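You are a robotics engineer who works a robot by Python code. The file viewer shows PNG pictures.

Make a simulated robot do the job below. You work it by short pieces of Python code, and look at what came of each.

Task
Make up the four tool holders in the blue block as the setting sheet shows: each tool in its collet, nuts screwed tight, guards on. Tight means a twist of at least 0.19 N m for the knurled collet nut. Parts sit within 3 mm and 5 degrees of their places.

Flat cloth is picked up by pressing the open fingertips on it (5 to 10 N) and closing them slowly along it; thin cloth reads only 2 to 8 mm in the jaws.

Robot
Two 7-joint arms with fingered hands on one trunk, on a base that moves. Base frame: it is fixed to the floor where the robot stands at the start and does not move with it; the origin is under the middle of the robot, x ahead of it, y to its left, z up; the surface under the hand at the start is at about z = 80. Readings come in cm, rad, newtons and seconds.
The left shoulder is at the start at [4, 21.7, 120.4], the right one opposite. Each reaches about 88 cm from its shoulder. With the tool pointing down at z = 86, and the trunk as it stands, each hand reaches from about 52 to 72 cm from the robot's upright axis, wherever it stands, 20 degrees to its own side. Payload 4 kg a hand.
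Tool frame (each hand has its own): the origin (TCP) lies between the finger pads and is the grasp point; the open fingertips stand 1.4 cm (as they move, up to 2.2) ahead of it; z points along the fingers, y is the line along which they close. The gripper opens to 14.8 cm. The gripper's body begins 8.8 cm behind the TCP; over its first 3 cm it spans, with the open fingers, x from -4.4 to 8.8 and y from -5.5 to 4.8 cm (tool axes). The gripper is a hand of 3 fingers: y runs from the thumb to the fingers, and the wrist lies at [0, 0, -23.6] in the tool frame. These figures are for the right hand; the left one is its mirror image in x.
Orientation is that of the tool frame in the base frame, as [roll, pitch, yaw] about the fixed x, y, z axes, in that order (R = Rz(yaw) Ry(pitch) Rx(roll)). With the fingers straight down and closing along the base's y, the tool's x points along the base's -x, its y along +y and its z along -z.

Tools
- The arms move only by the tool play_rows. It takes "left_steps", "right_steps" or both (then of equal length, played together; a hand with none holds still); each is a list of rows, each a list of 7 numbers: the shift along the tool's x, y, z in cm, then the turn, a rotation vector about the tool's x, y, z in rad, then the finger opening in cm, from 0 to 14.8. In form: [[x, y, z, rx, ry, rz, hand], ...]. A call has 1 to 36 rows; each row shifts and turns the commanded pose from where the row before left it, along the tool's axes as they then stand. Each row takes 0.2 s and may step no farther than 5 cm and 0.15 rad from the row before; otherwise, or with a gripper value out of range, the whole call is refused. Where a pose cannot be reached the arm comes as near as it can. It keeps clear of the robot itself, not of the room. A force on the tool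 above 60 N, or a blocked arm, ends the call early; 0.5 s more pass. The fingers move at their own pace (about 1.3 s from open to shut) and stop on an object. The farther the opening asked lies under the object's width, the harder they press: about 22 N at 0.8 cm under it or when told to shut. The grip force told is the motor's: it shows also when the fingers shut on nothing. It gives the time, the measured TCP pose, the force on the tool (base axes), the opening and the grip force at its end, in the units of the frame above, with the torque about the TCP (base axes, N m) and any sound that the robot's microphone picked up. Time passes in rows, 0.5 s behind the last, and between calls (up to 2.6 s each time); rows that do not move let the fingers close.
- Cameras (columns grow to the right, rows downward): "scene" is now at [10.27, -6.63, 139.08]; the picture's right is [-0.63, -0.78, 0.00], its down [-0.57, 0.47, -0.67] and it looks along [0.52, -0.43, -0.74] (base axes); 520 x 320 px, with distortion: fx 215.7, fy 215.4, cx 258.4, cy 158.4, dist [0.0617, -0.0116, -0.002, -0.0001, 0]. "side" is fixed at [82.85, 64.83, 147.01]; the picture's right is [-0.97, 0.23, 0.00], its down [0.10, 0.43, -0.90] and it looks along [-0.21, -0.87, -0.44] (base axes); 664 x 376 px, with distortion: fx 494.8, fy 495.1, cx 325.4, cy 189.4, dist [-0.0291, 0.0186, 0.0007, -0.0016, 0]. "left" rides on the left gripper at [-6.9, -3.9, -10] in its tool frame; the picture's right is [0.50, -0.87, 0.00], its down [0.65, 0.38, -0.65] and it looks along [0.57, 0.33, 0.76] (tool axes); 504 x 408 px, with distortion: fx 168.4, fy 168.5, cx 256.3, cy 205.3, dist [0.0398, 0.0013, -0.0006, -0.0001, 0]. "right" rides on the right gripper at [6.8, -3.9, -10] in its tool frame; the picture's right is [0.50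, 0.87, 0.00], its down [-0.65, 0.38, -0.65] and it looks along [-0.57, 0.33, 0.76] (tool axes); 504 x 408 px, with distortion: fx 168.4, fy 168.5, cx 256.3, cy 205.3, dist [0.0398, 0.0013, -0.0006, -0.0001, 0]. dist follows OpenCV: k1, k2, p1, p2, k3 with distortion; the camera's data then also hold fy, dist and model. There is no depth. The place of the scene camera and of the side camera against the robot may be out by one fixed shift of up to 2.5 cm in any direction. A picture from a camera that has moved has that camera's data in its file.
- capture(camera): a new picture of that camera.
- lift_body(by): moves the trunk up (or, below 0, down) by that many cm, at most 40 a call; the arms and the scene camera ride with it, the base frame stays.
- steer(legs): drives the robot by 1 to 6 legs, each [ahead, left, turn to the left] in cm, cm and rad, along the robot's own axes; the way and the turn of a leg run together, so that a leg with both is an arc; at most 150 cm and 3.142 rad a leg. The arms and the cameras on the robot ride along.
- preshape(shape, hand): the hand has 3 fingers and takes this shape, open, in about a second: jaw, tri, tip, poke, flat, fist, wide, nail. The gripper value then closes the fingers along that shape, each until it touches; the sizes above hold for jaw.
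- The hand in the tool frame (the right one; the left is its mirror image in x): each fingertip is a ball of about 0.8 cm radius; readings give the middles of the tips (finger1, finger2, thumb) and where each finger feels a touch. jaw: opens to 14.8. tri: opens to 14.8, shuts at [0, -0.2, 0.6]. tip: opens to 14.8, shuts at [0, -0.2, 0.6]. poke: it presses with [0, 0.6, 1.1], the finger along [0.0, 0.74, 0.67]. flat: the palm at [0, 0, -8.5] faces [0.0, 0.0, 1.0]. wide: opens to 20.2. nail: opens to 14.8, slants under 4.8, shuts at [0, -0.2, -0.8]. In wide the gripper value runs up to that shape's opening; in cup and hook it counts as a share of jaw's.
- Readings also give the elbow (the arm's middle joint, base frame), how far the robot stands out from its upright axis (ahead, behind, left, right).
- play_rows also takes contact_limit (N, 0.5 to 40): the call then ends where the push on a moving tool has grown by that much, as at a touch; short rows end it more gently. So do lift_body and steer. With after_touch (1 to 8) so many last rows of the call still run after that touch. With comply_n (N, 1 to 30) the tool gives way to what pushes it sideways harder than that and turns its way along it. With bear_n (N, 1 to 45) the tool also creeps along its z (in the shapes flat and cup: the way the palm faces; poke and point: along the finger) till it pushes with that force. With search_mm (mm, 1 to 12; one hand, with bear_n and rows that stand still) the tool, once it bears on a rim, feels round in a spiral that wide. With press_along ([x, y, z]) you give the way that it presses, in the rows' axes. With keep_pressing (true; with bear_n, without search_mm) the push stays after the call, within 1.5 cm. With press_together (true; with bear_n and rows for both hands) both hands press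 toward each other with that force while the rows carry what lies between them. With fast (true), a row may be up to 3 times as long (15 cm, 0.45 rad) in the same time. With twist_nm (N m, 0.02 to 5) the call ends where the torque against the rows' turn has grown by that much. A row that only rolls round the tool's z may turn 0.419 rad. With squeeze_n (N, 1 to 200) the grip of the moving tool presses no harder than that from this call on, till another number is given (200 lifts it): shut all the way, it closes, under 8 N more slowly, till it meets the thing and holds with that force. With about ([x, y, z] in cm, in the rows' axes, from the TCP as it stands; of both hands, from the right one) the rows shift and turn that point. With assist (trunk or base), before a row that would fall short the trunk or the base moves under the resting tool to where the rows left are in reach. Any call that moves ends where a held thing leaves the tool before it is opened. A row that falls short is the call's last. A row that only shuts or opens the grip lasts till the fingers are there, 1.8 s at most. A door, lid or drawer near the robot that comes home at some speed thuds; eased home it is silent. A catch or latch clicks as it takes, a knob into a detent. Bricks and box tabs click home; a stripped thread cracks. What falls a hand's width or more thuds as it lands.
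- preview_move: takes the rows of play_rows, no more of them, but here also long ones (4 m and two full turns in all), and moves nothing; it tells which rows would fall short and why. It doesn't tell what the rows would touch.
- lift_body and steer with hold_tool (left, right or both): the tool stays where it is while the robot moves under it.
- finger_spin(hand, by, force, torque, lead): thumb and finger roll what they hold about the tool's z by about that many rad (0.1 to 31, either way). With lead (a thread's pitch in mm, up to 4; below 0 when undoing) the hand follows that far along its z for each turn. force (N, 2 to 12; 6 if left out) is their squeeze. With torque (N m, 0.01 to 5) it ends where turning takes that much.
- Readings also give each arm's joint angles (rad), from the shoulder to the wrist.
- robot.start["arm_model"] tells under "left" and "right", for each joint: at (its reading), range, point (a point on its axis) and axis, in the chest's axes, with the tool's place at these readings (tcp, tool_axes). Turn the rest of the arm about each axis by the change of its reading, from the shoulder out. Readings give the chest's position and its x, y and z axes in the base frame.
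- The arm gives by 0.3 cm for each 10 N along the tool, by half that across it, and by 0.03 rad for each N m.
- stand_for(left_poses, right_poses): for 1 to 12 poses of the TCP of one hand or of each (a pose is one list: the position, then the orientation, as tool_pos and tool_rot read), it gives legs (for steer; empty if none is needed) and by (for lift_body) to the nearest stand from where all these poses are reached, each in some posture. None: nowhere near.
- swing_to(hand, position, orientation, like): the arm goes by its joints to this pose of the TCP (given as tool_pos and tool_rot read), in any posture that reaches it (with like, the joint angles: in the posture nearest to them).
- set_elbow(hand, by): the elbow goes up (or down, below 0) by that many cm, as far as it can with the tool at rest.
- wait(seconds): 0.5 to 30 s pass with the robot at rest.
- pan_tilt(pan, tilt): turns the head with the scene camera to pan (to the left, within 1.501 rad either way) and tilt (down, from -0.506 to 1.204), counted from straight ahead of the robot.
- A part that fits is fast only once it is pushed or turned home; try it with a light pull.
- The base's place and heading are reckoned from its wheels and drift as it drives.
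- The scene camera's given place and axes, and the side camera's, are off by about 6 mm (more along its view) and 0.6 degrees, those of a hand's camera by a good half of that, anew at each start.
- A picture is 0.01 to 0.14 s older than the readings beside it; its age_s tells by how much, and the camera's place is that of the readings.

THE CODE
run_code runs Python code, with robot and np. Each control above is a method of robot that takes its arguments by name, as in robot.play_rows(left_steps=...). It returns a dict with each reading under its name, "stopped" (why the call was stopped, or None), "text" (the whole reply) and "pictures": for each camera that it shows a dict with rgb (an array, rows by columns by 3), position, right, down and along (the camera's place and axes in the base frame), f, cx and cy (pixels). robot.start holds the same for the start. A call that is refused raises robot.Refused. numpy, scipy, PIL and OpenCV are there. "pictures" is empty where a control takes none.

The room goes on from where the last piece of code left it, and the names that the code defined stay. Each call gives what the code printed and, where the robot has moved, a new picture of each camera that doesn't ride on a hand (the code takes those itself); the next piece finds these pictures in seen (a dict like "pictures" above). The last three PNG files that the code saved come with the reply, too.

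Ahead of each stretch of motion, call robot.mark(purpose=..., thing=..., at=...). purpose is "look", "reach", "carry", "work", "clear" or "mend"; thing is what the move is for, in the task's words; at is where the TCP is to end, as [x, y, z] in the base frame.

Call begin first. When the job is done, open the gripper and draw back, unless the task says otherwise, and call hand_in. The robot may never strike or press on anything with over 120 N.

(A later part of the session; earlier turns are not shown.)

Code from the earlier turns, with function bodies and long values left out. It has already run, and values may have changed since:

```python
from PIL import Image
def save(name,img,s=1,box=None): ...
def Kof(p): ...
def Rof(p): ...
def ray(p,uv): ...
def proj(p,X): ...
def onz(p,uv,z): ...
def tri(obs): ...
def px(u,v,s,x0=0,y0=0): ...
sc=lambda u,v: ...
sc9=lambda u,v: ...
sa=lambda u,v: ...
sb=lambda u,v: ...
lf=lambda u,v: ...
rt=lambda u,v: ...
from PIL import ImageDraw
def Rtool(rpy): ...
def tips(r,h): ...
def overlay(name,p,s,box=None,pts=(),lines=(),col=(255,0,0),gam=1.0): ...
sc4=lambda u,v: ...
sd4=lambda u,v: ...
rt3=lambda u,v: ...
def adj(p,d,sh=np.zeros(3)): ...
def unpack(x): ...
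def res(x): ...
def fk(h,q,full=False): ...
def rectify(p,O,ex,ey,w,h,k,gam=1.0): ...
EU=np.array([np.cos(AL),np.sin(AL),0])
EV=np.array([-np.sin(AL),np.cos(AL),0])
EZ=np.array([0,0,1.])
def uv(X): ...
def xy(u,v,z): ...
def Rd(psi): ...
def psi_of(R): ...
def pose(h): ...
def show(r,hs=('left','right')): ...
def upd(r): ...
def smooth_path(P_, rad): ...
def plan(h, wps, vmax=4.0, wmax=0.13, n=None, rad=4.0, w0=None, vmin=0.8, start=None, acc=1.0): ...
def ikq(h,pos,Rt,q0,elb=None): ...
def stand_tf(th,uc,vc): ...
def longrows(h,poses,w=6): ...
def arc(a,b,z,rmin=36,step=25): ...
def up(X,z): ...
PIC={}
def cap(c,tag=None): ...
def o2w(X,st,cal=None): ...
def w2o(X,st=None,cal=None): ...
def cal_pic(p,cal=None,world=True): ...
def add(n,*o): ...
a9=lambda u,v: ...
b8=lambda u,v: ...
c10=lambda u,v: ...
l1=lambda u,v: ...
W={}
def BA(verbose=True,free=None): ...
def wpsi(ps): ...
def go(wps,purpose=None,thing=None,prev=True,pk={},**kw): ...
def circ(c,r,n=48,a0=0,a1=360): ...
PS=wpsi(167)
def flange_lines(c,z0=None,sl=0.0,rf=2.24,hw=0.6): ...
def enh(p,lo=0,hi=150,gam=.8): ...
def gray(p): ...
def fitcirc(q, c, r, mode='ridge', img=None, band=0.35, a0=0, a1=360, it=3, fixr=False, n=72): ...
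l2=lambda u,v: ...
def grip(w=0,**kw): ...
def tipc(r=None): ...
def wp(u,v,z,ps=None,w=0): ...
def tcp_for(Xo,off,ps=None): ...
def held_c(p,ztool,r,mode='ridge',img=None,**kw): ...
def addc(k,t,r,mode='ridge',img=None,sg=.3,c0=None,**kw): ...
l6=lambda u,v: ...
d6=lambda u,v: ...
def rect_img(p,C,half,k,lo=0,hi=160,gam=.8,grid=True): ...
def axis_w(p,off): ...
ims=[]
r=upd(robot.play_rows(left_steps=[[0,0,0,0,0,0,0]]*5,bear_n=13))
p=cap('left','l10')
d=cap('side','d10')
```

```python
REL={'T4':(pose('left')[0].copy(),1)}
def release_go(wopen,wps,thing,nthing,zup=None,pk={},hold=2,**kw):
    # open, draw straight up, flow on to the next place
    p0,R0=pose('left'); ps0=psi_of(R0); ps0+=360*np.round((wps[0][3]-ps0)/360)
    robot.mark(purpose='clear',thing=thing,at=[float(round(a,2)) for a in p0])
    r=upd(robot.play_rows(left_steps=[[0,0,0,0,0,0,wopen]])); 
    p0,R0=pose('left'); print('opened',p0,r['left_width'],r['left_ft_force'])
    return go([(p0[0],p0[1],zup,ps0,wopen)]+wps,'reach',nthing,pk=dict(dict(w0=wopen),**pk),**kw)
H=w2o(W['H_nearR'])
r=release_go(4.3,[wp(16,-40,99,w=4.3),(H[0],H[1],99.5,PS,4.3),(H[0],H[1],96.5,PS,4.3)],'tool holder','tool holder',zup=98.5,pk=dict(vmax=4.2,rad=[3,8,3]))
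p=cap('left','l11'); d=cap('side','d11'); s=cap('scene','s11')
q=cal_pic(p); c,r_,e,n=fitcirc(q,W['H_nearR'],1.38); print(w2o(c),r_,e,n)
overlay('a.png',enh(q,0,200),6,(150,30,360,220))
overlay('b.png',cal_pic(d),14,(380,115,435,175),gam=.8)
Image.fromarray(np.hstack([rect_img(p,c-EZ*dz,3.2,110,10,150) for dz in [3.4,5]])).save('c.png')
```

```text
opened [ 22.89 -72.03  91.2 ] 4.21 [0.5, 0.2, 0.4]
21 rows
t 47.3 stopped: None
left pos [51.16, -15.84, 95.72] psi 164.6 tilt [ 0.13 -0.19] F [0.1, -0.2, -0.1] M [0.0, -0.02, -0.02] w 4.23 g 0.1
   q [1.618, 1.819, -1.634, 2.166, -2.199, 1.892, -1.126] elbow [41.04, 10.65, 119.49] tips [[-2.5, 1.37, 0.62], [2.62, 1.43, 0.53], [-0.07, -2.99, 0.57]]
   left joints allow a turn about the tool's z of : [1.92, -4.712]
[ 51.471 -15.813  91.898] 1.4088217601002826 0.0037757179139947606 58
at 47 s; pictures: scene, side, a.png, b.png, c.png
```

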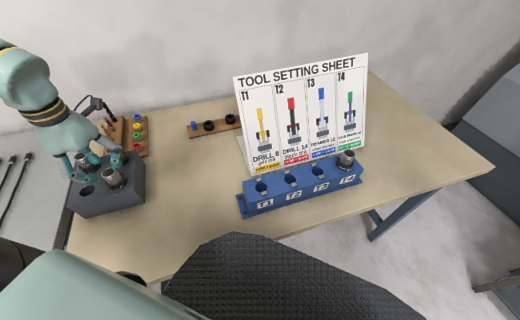

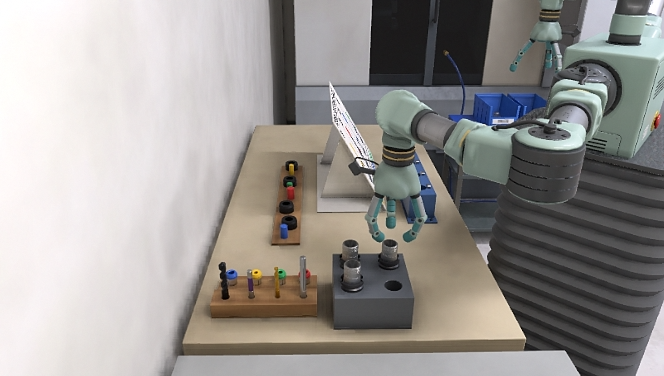

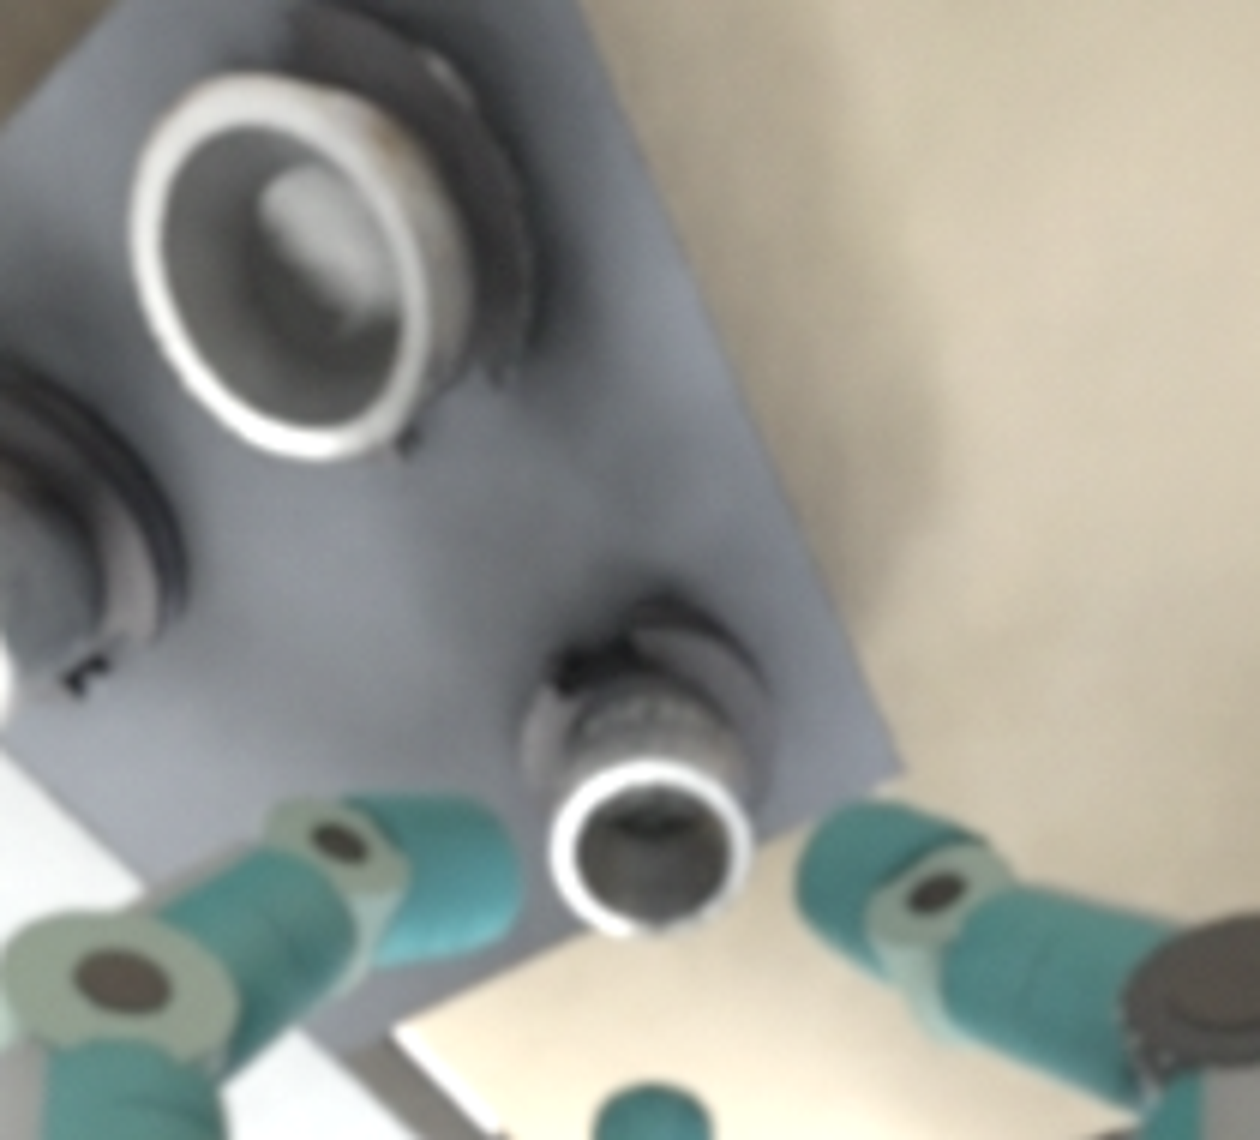

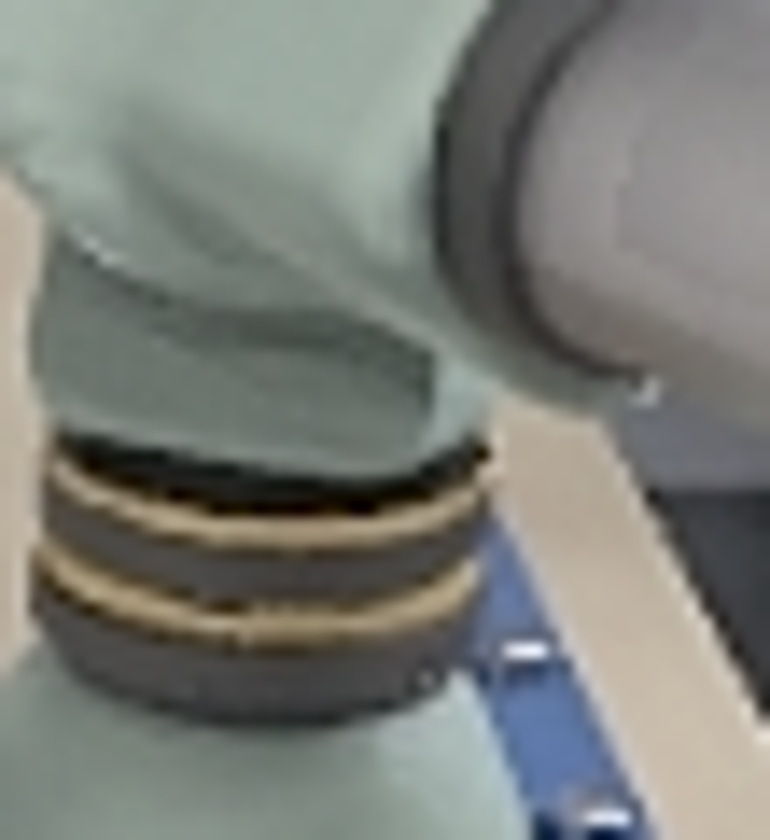

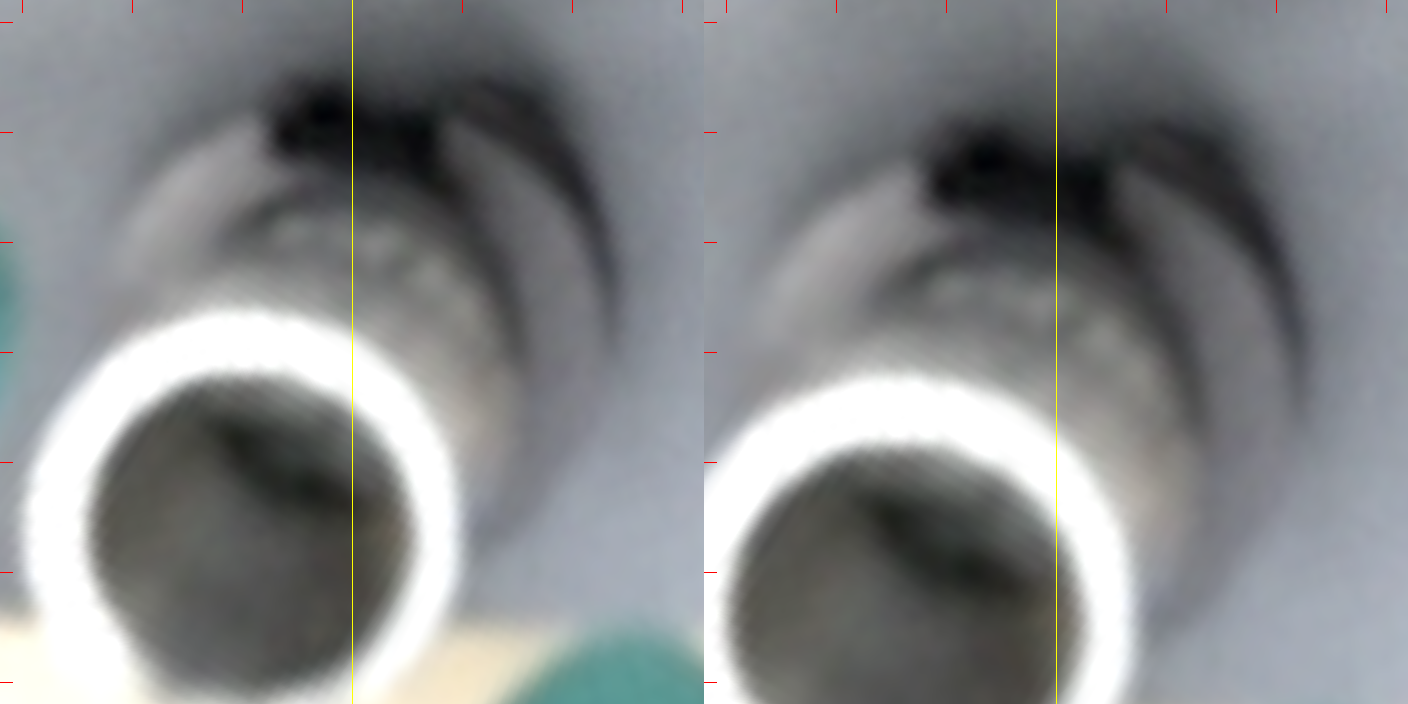

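```python
print(pose('left')[0])
OFF=np.array([-0.15,-0.05])
def pick_holder(c):
    Tt=tcp_for(c,OFF)
    r=go([(Tt[0],Tt[1],94,PS,4.2),(Tt[0],Tt[1],91.2,PS,4.2)],'reach','tool holder',pk=dict(vmax=1.2,rad=.8,vmin=.6,acc=.5),contact_limit=8)
    if r is None or r['stopped']: return None
    r=upd(robot.play_rows(left_steps=[[0,0,0,0,0,0,0]]*2)); show(r,('left',)); print(tipc())
    return r
r=pick_holder(w2o(c))
GZ=pose('left')[0][2]
p=cap('left','l12'); print(held_c(p,GZ-91.9,1.38))
dT=REL['T4'][0]-tcp_for(w2o(W['T4']),[-.23,-.12]); print('dT',dT)
if r and 2.4<r['left_width']<3.1:
    Tt=tcp_for(w2o(W['T3']),tipc()[0]); p0,_=pose('left')
    r=go([(p0[0],p0[1],100.3,PS,0),wp(21,-12,101.5),wp(15,-38,101.5),(Tt[0],Tt[1],101.5,PS,0),(Tt[0],Tt[1],98.8,PS,0)],'carry','tool holder',pk=dict(vmax=3.6,rad=[1.5,8,8,2.5],acc=.5,vmin=.6))
    p=cap('left','l13'); q=cal_pic(p); c,r_,e,n=fitcirc(q,W['T3'],1.56,'out',img=p['rgb'][...,2].astype(float),a0=-150,a1=110); print(w2o(c),w2o(W['T3']),r_,e,n); print(held_c(p,GZ-91.9,1.38),tipc())
    overlay('a.png',enh(q,0,220),6,(150,60,360,240),lines=[circ(c,1.58)])
```

```text
[ 51.16 -15.84  95.72]
5 rows
t 49.6 stopped: None
left pos [51.42, -15.62, 91.25] psi 164.6 tilt [ 0.07 -0.17] F [-0.5, -0.5, -0.1] M [0.02, 0.01, 0.0] w 4.16 g 0.1
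   q [1.578, 1.805, -1.761, 2.14, -2.189, 1.696, -1.038] elbow [41.64, 10.26, 119.73] tips [[-2.5, 1.37, 0.62], [2.62, 1.43, 0.53], [0.01, -2.91, 0.57]]
   left joints allow a turn about the tool's z of : [1.92, -4.538]
t 51.1 stopped: None
left pos [51.35, -15.57, 91.2] psi 164.6 tilt [-0.04 -0.14] F [-0.2, 0.7, -0.2] M [-0.01, 0.01, 0.0] w 3.04 g 15.1
   q [1.578, 1.805, -1.763, 2.14, -2.189, 1.695, -1.038] elbow [41.64, 10.26, 119.73] tips [[-1.74, 1.13, 0.49], [1.53, 0.79, 0.49], [0.12, -2.52, 0.48]]
   left_mean force : [0.23, -0.06, 0.11]
   left_touch : [[-1.34, 0.63, 0.51], [1.08, 0.58, 0.49], [-0.1, -1.97, 0.52]]
   right_mean force : [-0.06, -0.18, 0.07]
   left joints allow a turn about the tool's z of : [1.92, -4.538]
(array([-0.247, -0.408]), np.float64(2.1434625868142065), np.float64(0.48666666666666664))
(array([ 0.03, -0.18, -0.7 ]), np.float64(1.403), 0.012, 68)
dT [ 0.001 -0.315  4.481]
24 rows
t 57.1 stopped: None
left pos [25.32, -63.43, 98.81] psi 164.7 tilt [-0.25  0.16] F [-0.2, -0.5, -4.5] M [-0.01, -0.01, 0.02] w 3.05 g 22.1
   q [1.571, 0.291, -1.485, 1.595, -2.244, 2.03, -0.239] elbow [41.17, -40.08, 120.31] tips [[-1.71, 1.02, 0.53], [1.24, 0.82, 0.47], [0.12, -2.52, 0.48]]
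   left_touch : [[-1.39, 0.57, 0.46], [1.01, 0.51, 0.44], [0.02, -2.19, 0.48]]
   left joints allow a turn about the tool's z of : [2.793, -3.665]
[ 25.183 -63.79   86.675] [ 25.262 -63.751  86.675] 1.6023378718270274 0.025652055468405488 72
(array([-0.36, -0.4 , -0.7 ]), np.float64(1.399), 0.016, 71) (array([-0.332, -0.511]), np.float64(2.0595604483828143), np.float64(0.49333333333333335))
at 57 s; pictures: scene, side, a.png
```

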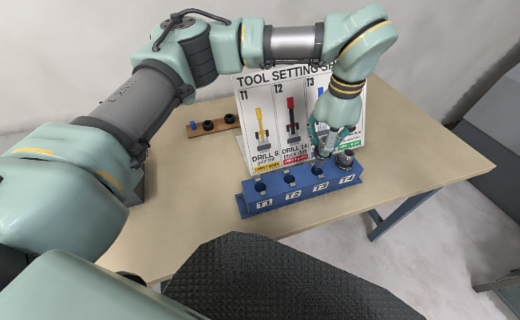

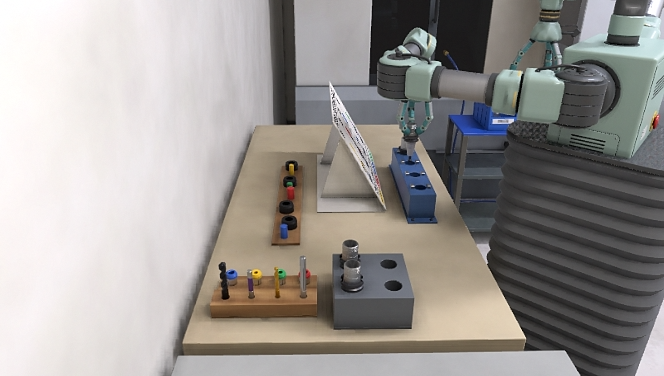

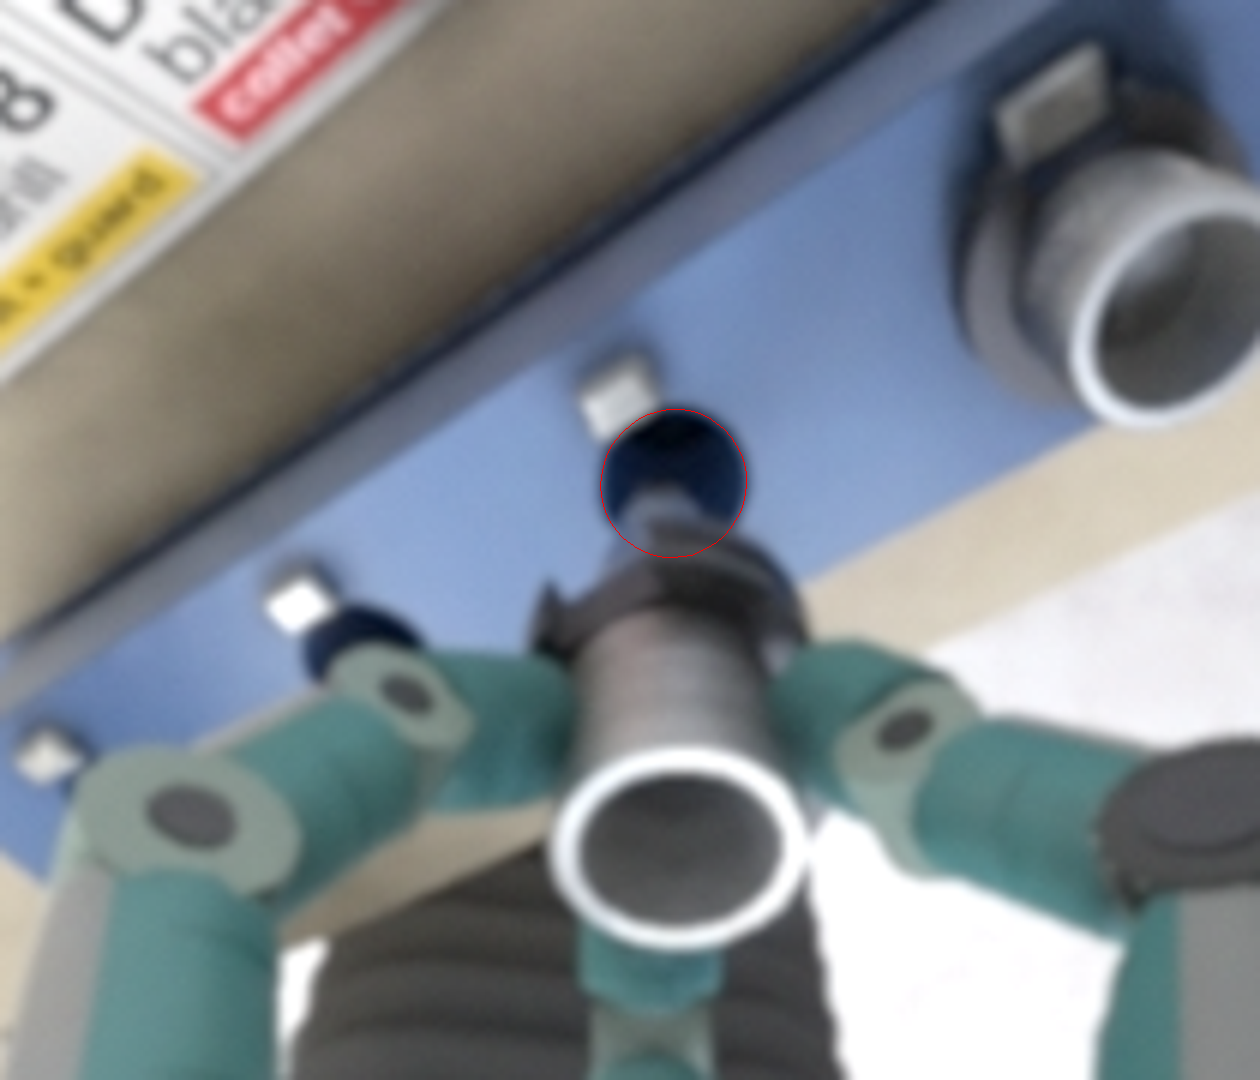

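```python
def holder_lines(p,off,gz):
    o=lambda dz:o2w(p['tp']+p['tR']@np.array([off[0],off[1],dz]),p['stand'])
    t=gz-91.9
    return [circ(o(t),1.55),circ(o(t+3.4),2.25),circ(o(t+5),2.25),circ(o(t+9.85),.85),circ(o(t+11.6),.5)]
p=PIC['l13']; d=cap('side','d13'); s=cap('scene','s13')
L=holder_lines(p,tipc()[0],GZ)
A=overlay(None,enh(cal_pic(p),0,220),10,(225,115,295,225),lines=L)
B=overlay(None,enh(cal_pic(PIC['l6']),0,220),10,(225,115,295,225),lines=holder_lines(PIC['l6'],[-.23,-.12],91.23))
im=Image.new('RGB',(1400,1100)); im.paste(A,(0,0)); im.paste(B,(700,0)); im.save('a.png')
A=overlay(None,cal_pic(d),14,(385,110,435,180),lines=L+[circ(W['T3'],1.58)],gam=.8)
B=overlay(None,cal_pic(s),14,(300,120,350,190),lines=L+[circ(W['T3'],1.58)],gam=.8)
im=Image.new('RGB',(1400,980)); im.paste(A,(0,0)); im.paste(B,(700,0)); im.save('b.png')
```

```text
at 57 s; pictures: a.png, b.png
```

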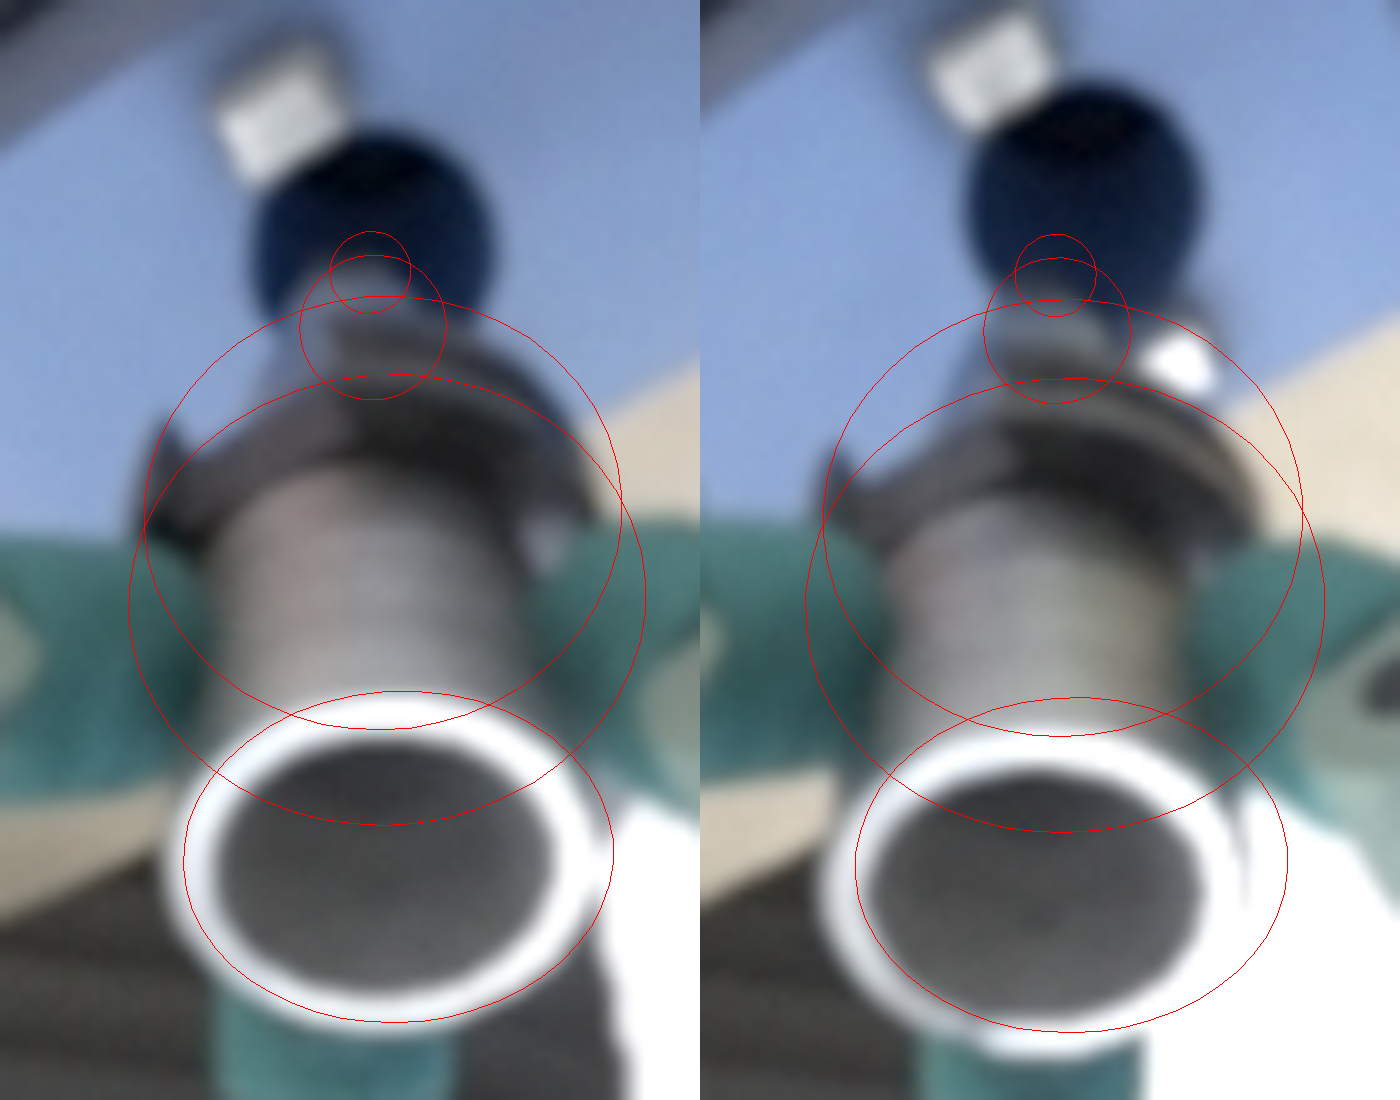

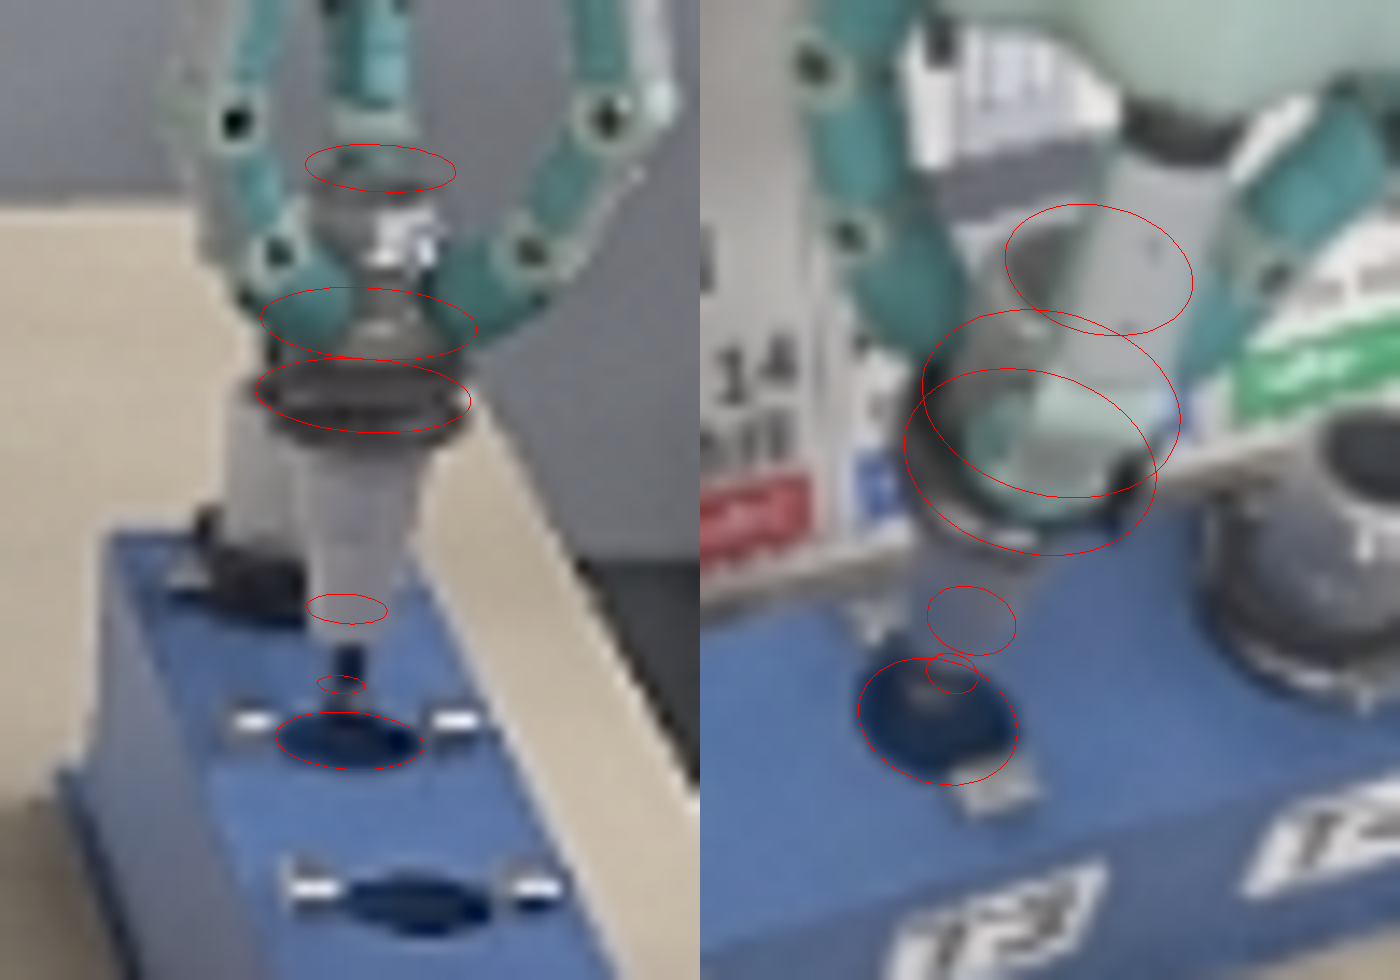

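```python
def seat_holder(name,hole,off):
    Tt=tcp_for(hole,off); z0=pose('left')[0][2]
    r=go([(Tt[0],Tt[1],z0-1.2,PS,0),(Tt[0],Tt[1],91.9,PS,0)],'carry','tool holder',pk=dict(vmax=1.0,rad=.4,vmin=.4,acc=.3),contact_limit=8)
    print('target',Tt)
    if r['stopped']: return r
    robot.mark(purpose='work',thing='tool holder',at=[float(Tt[0]),float(Tt[1]),91.15])
    p0,R0=pose('left'); d_=R0.T@np.array([Tt[0]-p0[0],Tt[1]-p0[1],0])
    r=upd(robot.play_rows(left_steps=[[float(d_[0]),float(d_[1]),0,0,0,0,0]]+[[0,0,0,0,0,0,0]]*8,bear_n=10)); show(r,('left',)); return r
r=seat_holder('T3',np.array([25.2,-63.78,0]),[-.36,-.40])
p=cap('left','l14'); d=cap('side','d14'); print(held_c(p,-.72,1.38),tipc())
overlay('a.png',enh(cal_pic(p),0,200),10,(205,110,315,230))
```

```text
9 rows
t 60.5 stopped: None
left pos [25.0, -63.36, 92.01] psi 164.6 tilt [0.13 0.06] F [-0.3, -2.2, -1.7] M [-0.08, -0.01, -0.04] w 3.08 g 21.9
   q [1.45, 0.29, -1.529, 1.606, -2.314, 1.925, -0.175] elbow [41.0, -39.94, 115.86] tips [[-1.7, 0.86, 0.51], [1.41, 0.84, 0.46], [0.12, -2.52, 0.48]]
   left_touch : [[-1.47, 0.5, 0.57], [0.97, 0.43, 0.42], [-0.04, -2.06, 0.46]]
   left joints allow a turn about the tool's z of : [2.967, -3.491]
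target [ 24.959 -63.299   0.   ]
t 62.6 stopped: None
left pos [25.15, -63.4, 91.21] psi 164.7 tilt [ 0.11 -0.24] F [0.9, -2.7, 4.5] M [-0.03, -0.02, 0.04] w 3.18 g 21.8
   q [1.438, 0.288, -1.532, 1.602, -2.323, 1.911, -0.169] elbow [40.94, -39.76, 115.33] tips [[-1.7, 0.86, 0.51], [1.32, 0.66, 0.48], [0.01, -2.62, 0.53]]
   left_mean force : [0.59, -2.54, 2.28]
   left_touch : [[-1.41, 0.44, 0.47], [0.98, 0.38, 0.53], [-0.13, -2.11, 0.49]]
   right_mean force : [0.36, 0.13, 0.07]
   left joints allow a turn about the tool's z of : [2.967, -3.491]
(array([ 0.08, -0.41, -0.72]), np.float64(1.398), 0.002, 72) (array([-0.28 , -0.602]), np.float64(2.0382846754295274), np.float64(0.5066666666666667))
at 63 s; pictures: scene, side, a.png
```

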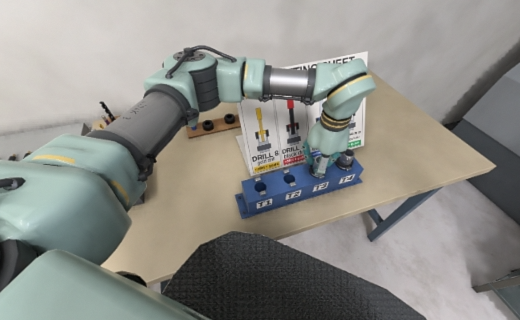

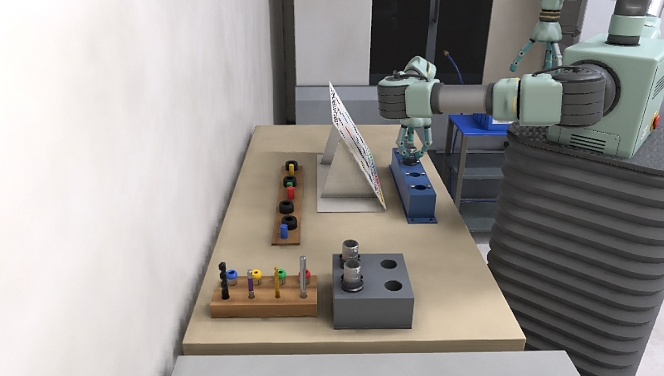

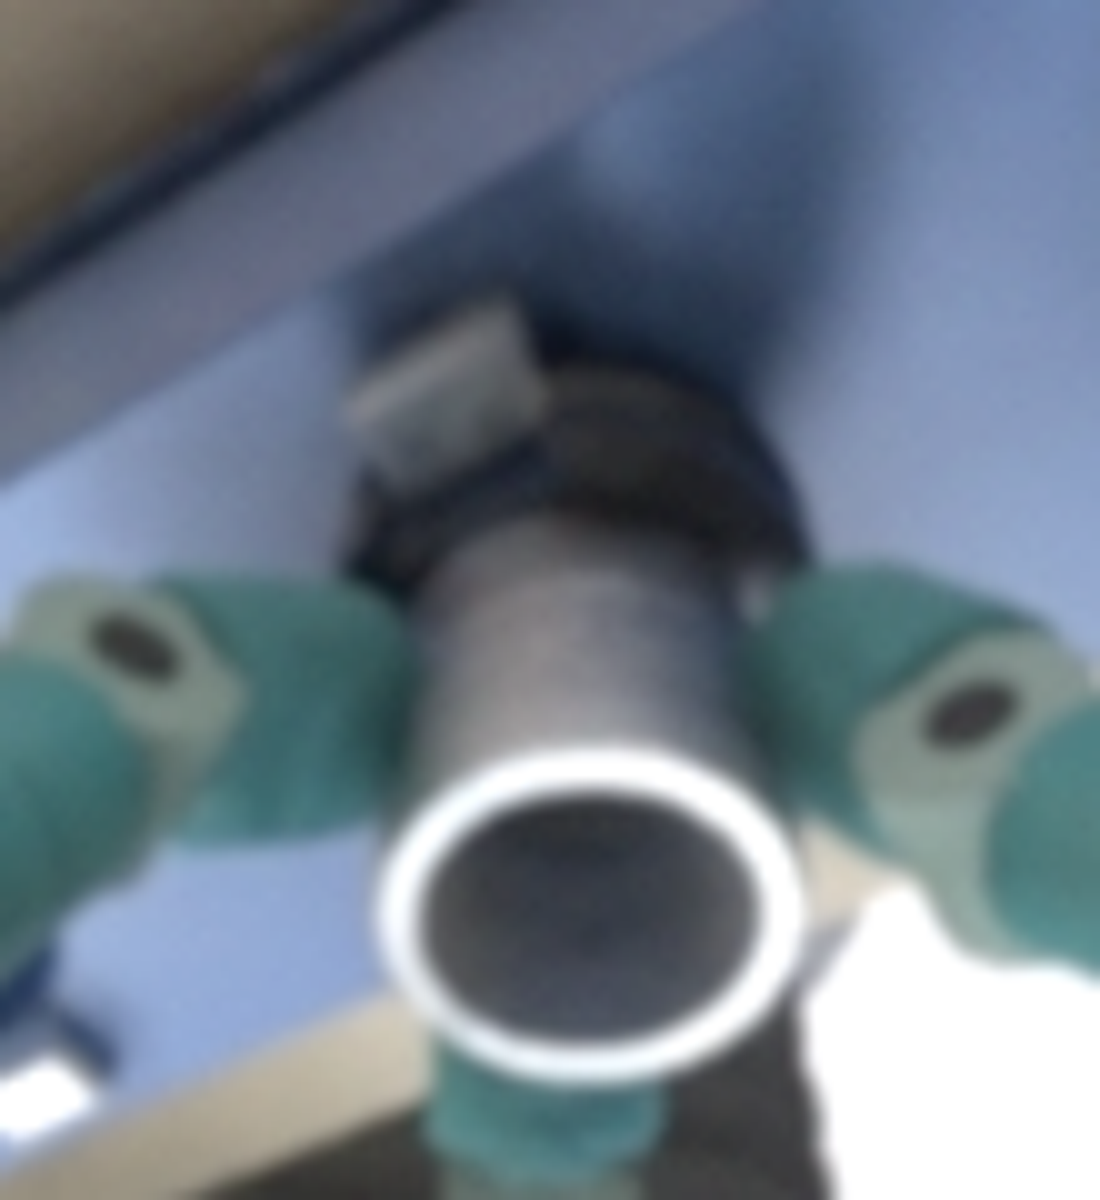

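```python
REL['T3']=(pose('left')[0].copy(),1)
H=tcp_for(w2o(W['H_farR']),[0,0])
r=release_go(4.4,[wp(17,-36,99.5,w=4.3),(H[0],H[1],99.5,PS,4.3),(H[0],H[1],96.8,PS,4.3)],'tool holder','tool holder',zup=99,pk=dict(vmax=4.2,rad=[3,8,3]))
p=cap('left','l15')
q=cal_pic(p); c,r_,e,n=fitcirc(q,W['H_farR'],1.38); print(w2o(c),w2o(W['H_farR']),r_,e,n)
overlay('a.png',enh(q,0,220),3,None)
Image.fromarray(np.hstack([rect_img(p,c-EZ*dz,3.2,110,10,150) for dz in [3.4]])).save('c.png')
```

```text
opened [ 25.14 -63.4   91.26] 4.58 [-0.2, 0.3, -0.2]
20 rows
t 70.4 stopped: None
left pos [59.01, -17.81, 96.47] psi 164.7 tilt [0.01 0.27] F [-0.5, 0.7, -0.7] M [-0.01, -0.01, -0.01] w 4.12 g 0.0
   q [1.573, 1.669, -1.559, 1.845, -2.199, 1.936, -1.316] elbow [44.64, 6.28, 119.7] tips [[-2.43, 1.41, 0.51], [2.48, 1.41, 0.58], [-0.02, -3.06, 0.64]]
   left joints allow a turn about the tool's z of : [1.571, -4.363]
[ 59.182 -17.739  91.889] [ 59.081 -18.003  91.889] 1.405831015862154 0.0011399268658365401 70
at 70 s; pictures: scene, side, a.png, c.png
```

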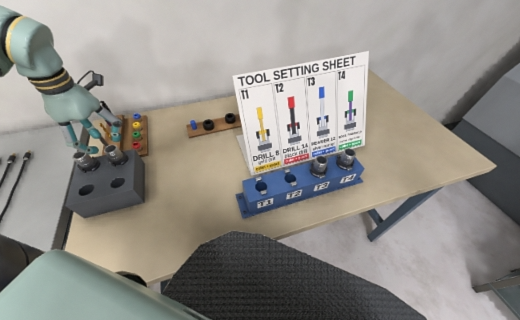

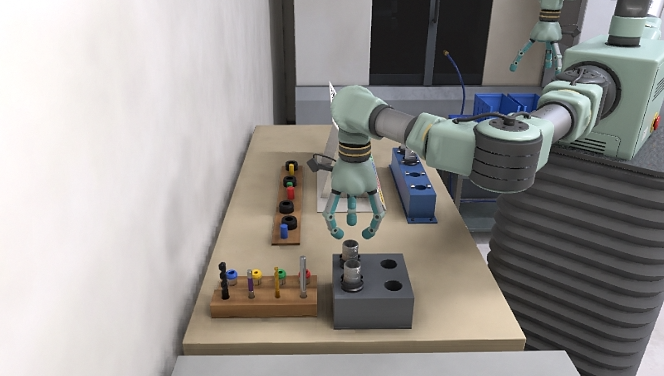

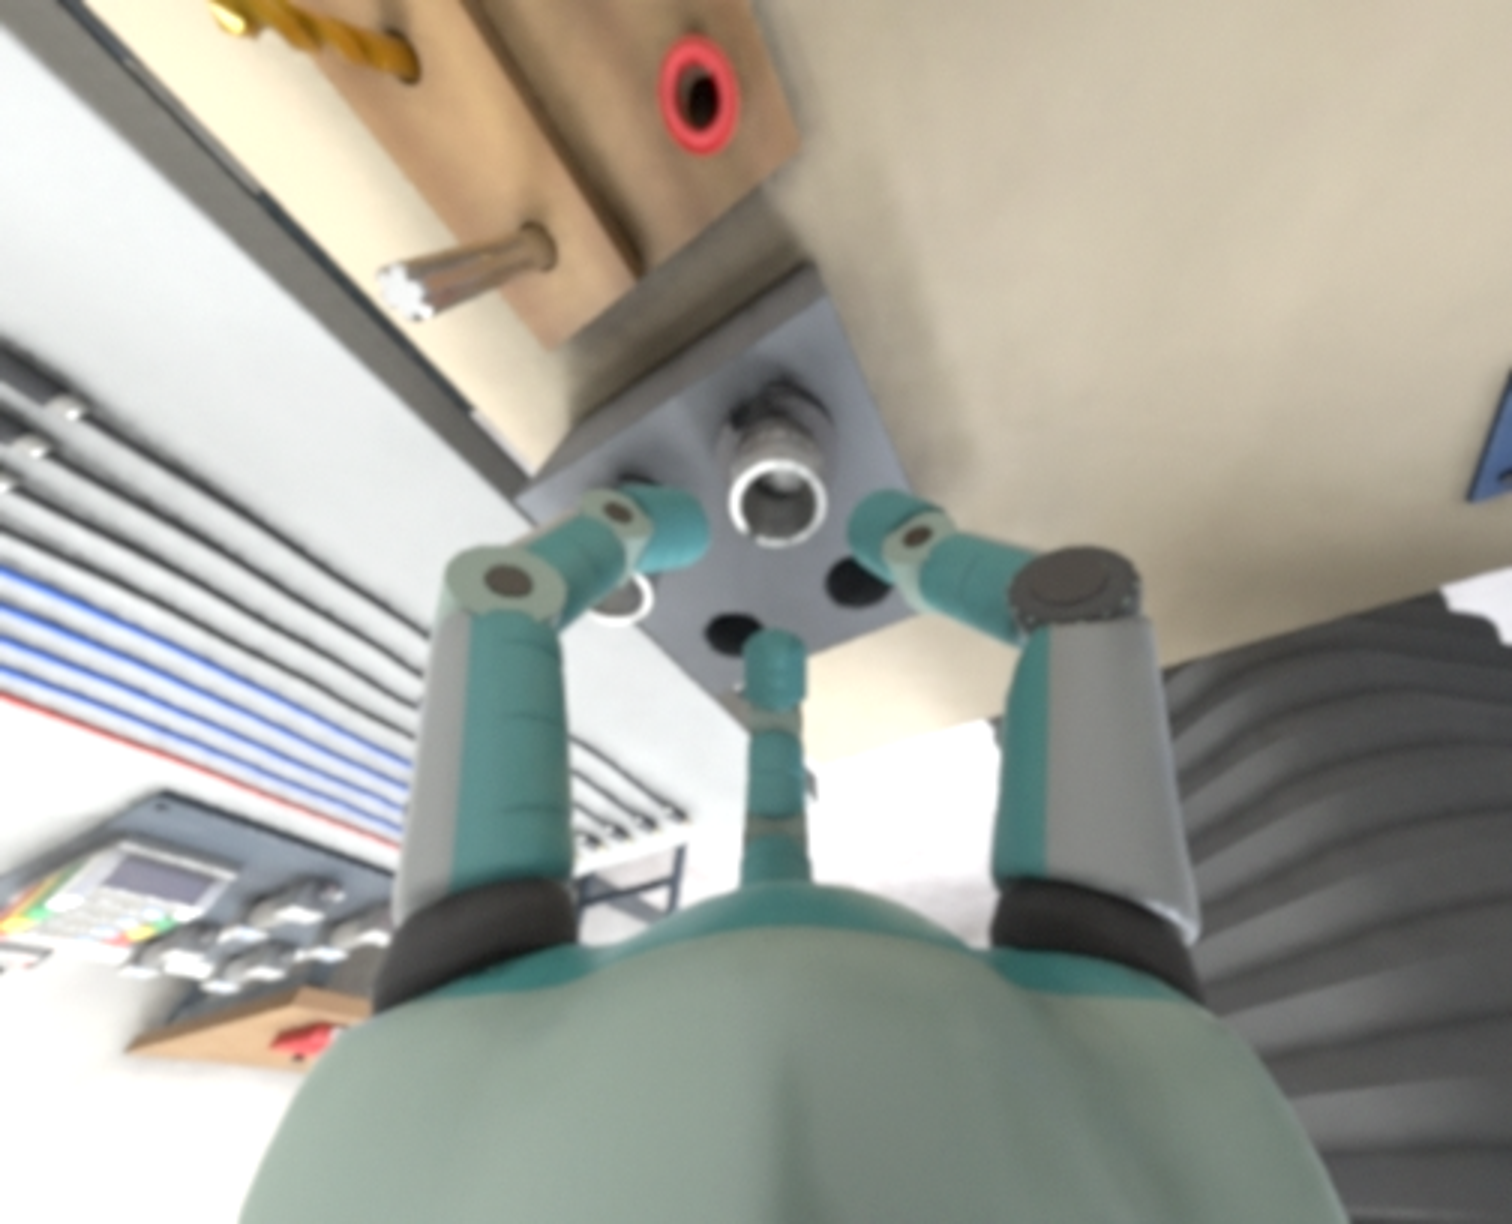

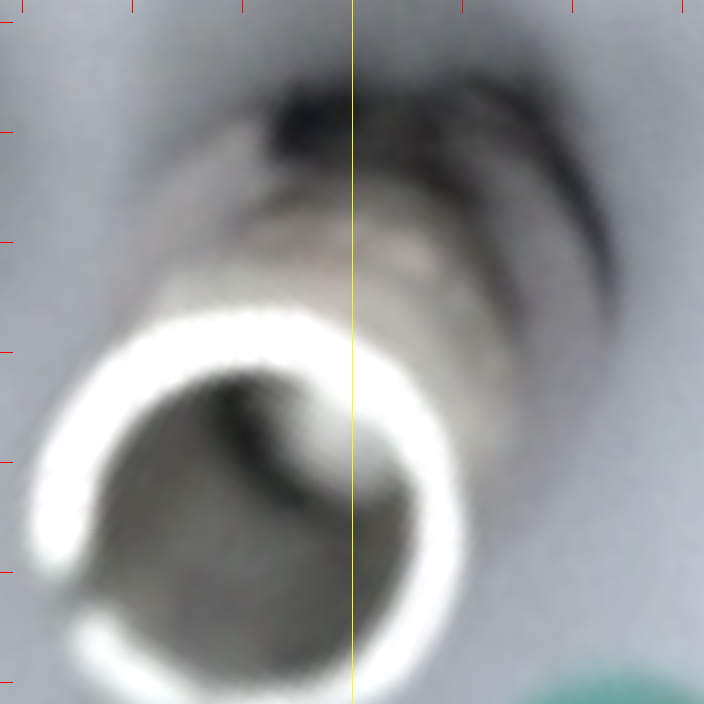

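```python
def pick_holder(c):
    Tt=tcp_for(c,[-.08,0.03])
    r=go([(Tt[0],Tt[1],94,PS,4.1),(Tt[0],Tt[1],91.2,PS,4.1)],'reach','tool holder',pk=dict(vmax=1.2,rad=.8,vmin=.6,acc=.5),contact_limit=8)
    if r is None or r['stopped']: return None
    r=upd(robot.play_rows(left_steps=[[0,0,0,0,0,0,0]]*4)); show(r,('left',)); print(tipc())
    return r
r=pick_holder(w2o(c))
GZ=pose('left')[0][2]
p=cap('left','l16'); print(held_c(p,GZ-91.9,1.38))
if r and 2.4<r['left_width']<3.3:
    Tt=tcp_for(w2o(W['T2']),tipc()[0]); p0,_=pose('left')
    r=go([(p0[0],p0[1],100.3,PS,0),wp(26,-12,101.3),wp(15,-33,101.3),(Tt[0],Tt[1],101.3,PS,0),(Tt[0],Tt[1],98.9,PS,0)],'carry','tool holder',pk=dict(vmax=3.6,rad=[1.5,8,8,2.5],acc=.5,vmin=.6))
    p=cap('left','l17'); q=cal_pic(p); c,r_,e,n=fitcirc(q,W['T2'],1.58,'out',img=p['rgb'][...,2].astype(float),a0=-150,a1=110); print(w2o(c),w2o(W['T2']),r_,e,n); hc=held_c(p,GZ-91.9,1.38); print(hc,tipc())
    overlay('a.png',enh(q,0,220),6,(150,60,360,240),lines=[circ(c,1.58)]+holder_lines(p,hc[0],GZ))
```

```text
6 rows
t 73.0 stopped: None
left pos [58.98, -17.73, 91.28] psi 164.6 tilt [0.01 0.27] F [0.5, 0.1, 0.3] M [0.01, -0.03, -0.03] w 3.98 g 0.1
   q [1.494, 1.658, -1.658, 1.833, -2.128, 1.696, -1.203] elbow [44.96, 5.93, 119.7] tips [[-2.43, 1.41, 0.51], [2.44, 1.32, 0.61], [-0.02, -2.87, 0.64]]
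   left joints allow a turn about the tool's z of : [1.745, -4.189]
t 74.5 stopped: None
left pos [58.88, -17.74, 91.09] psi 164.6 tilt [0.01 0.27] F [-0.1, 0.0, 0.1] M [-0.01, -0.02, 0.02] w 2.8 g 15.6
   q [1.494, 1.656, -1.66, 1.833, -2.128, 1.693, -1.199] elbow [44.96, 5.93, 119.7] tips [[-1.82, 1.22, 0.61], [1.46, 0.87, 0.55], [-0.03, -2.27, 0.56]]
   left_mean force : [-0.27, -0.02, 0.09]
   left_touch : [[-1.46, 0.8, 0.54], [0.93, 0.56, 0.52], [-0.09, -1.78, 0.59]]
   right_mean force : [0.22, 0.1, 0.08]
   left joints allow a turn about the tool's z of : [1.745, -4.189]
(array([-0.314, -0.212]), np.float64(2.0778423335073586), np.float64(0.5733333333333334))
(array([-0.23, -0.06, -0.81]), np.float64(1.407), 0.014, 72)
23 rows
t 80.2 stopped: None
left pos [27.28, -55.26, 99.23] psi 164.6 tilt [-0.01 -0.03] F [-0.1, 0.5, -3.7] M [0.04, 0.01, 0.03] w 2.78 g 21.6
   q [1.522, 0.496, -1.417, 1.941, -2.29, 2.108, -0.147] elbow [45.72, -33.92, 119.16] tips [[-1.93, 1.09, 0.57], [1.35, 0.81, 0.44], [-0.02, -2.27, 0.56]]
   left_touch : [[-1.64, 0.84, 0.63], [0.9, 0.54, 0.54], [-0.05, -1.78, 0.51]]
   left joints allow a turn about the tool's z of : [2.967, -3.491]
[ 27.304 -55.583  86.673] [ 27.456 -55.562  86.673] 1.5941484311788494 0.019686201181255088 72
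(array([-0.41, -0.06, -0.81]), np.float64(1.4), 0.015, 72) (array([-0.393, -0.259]), np.float64(2.045054013107766), np.float64(0.5233333333333333))
at 80 s; pictures: scene, side, a.png
```

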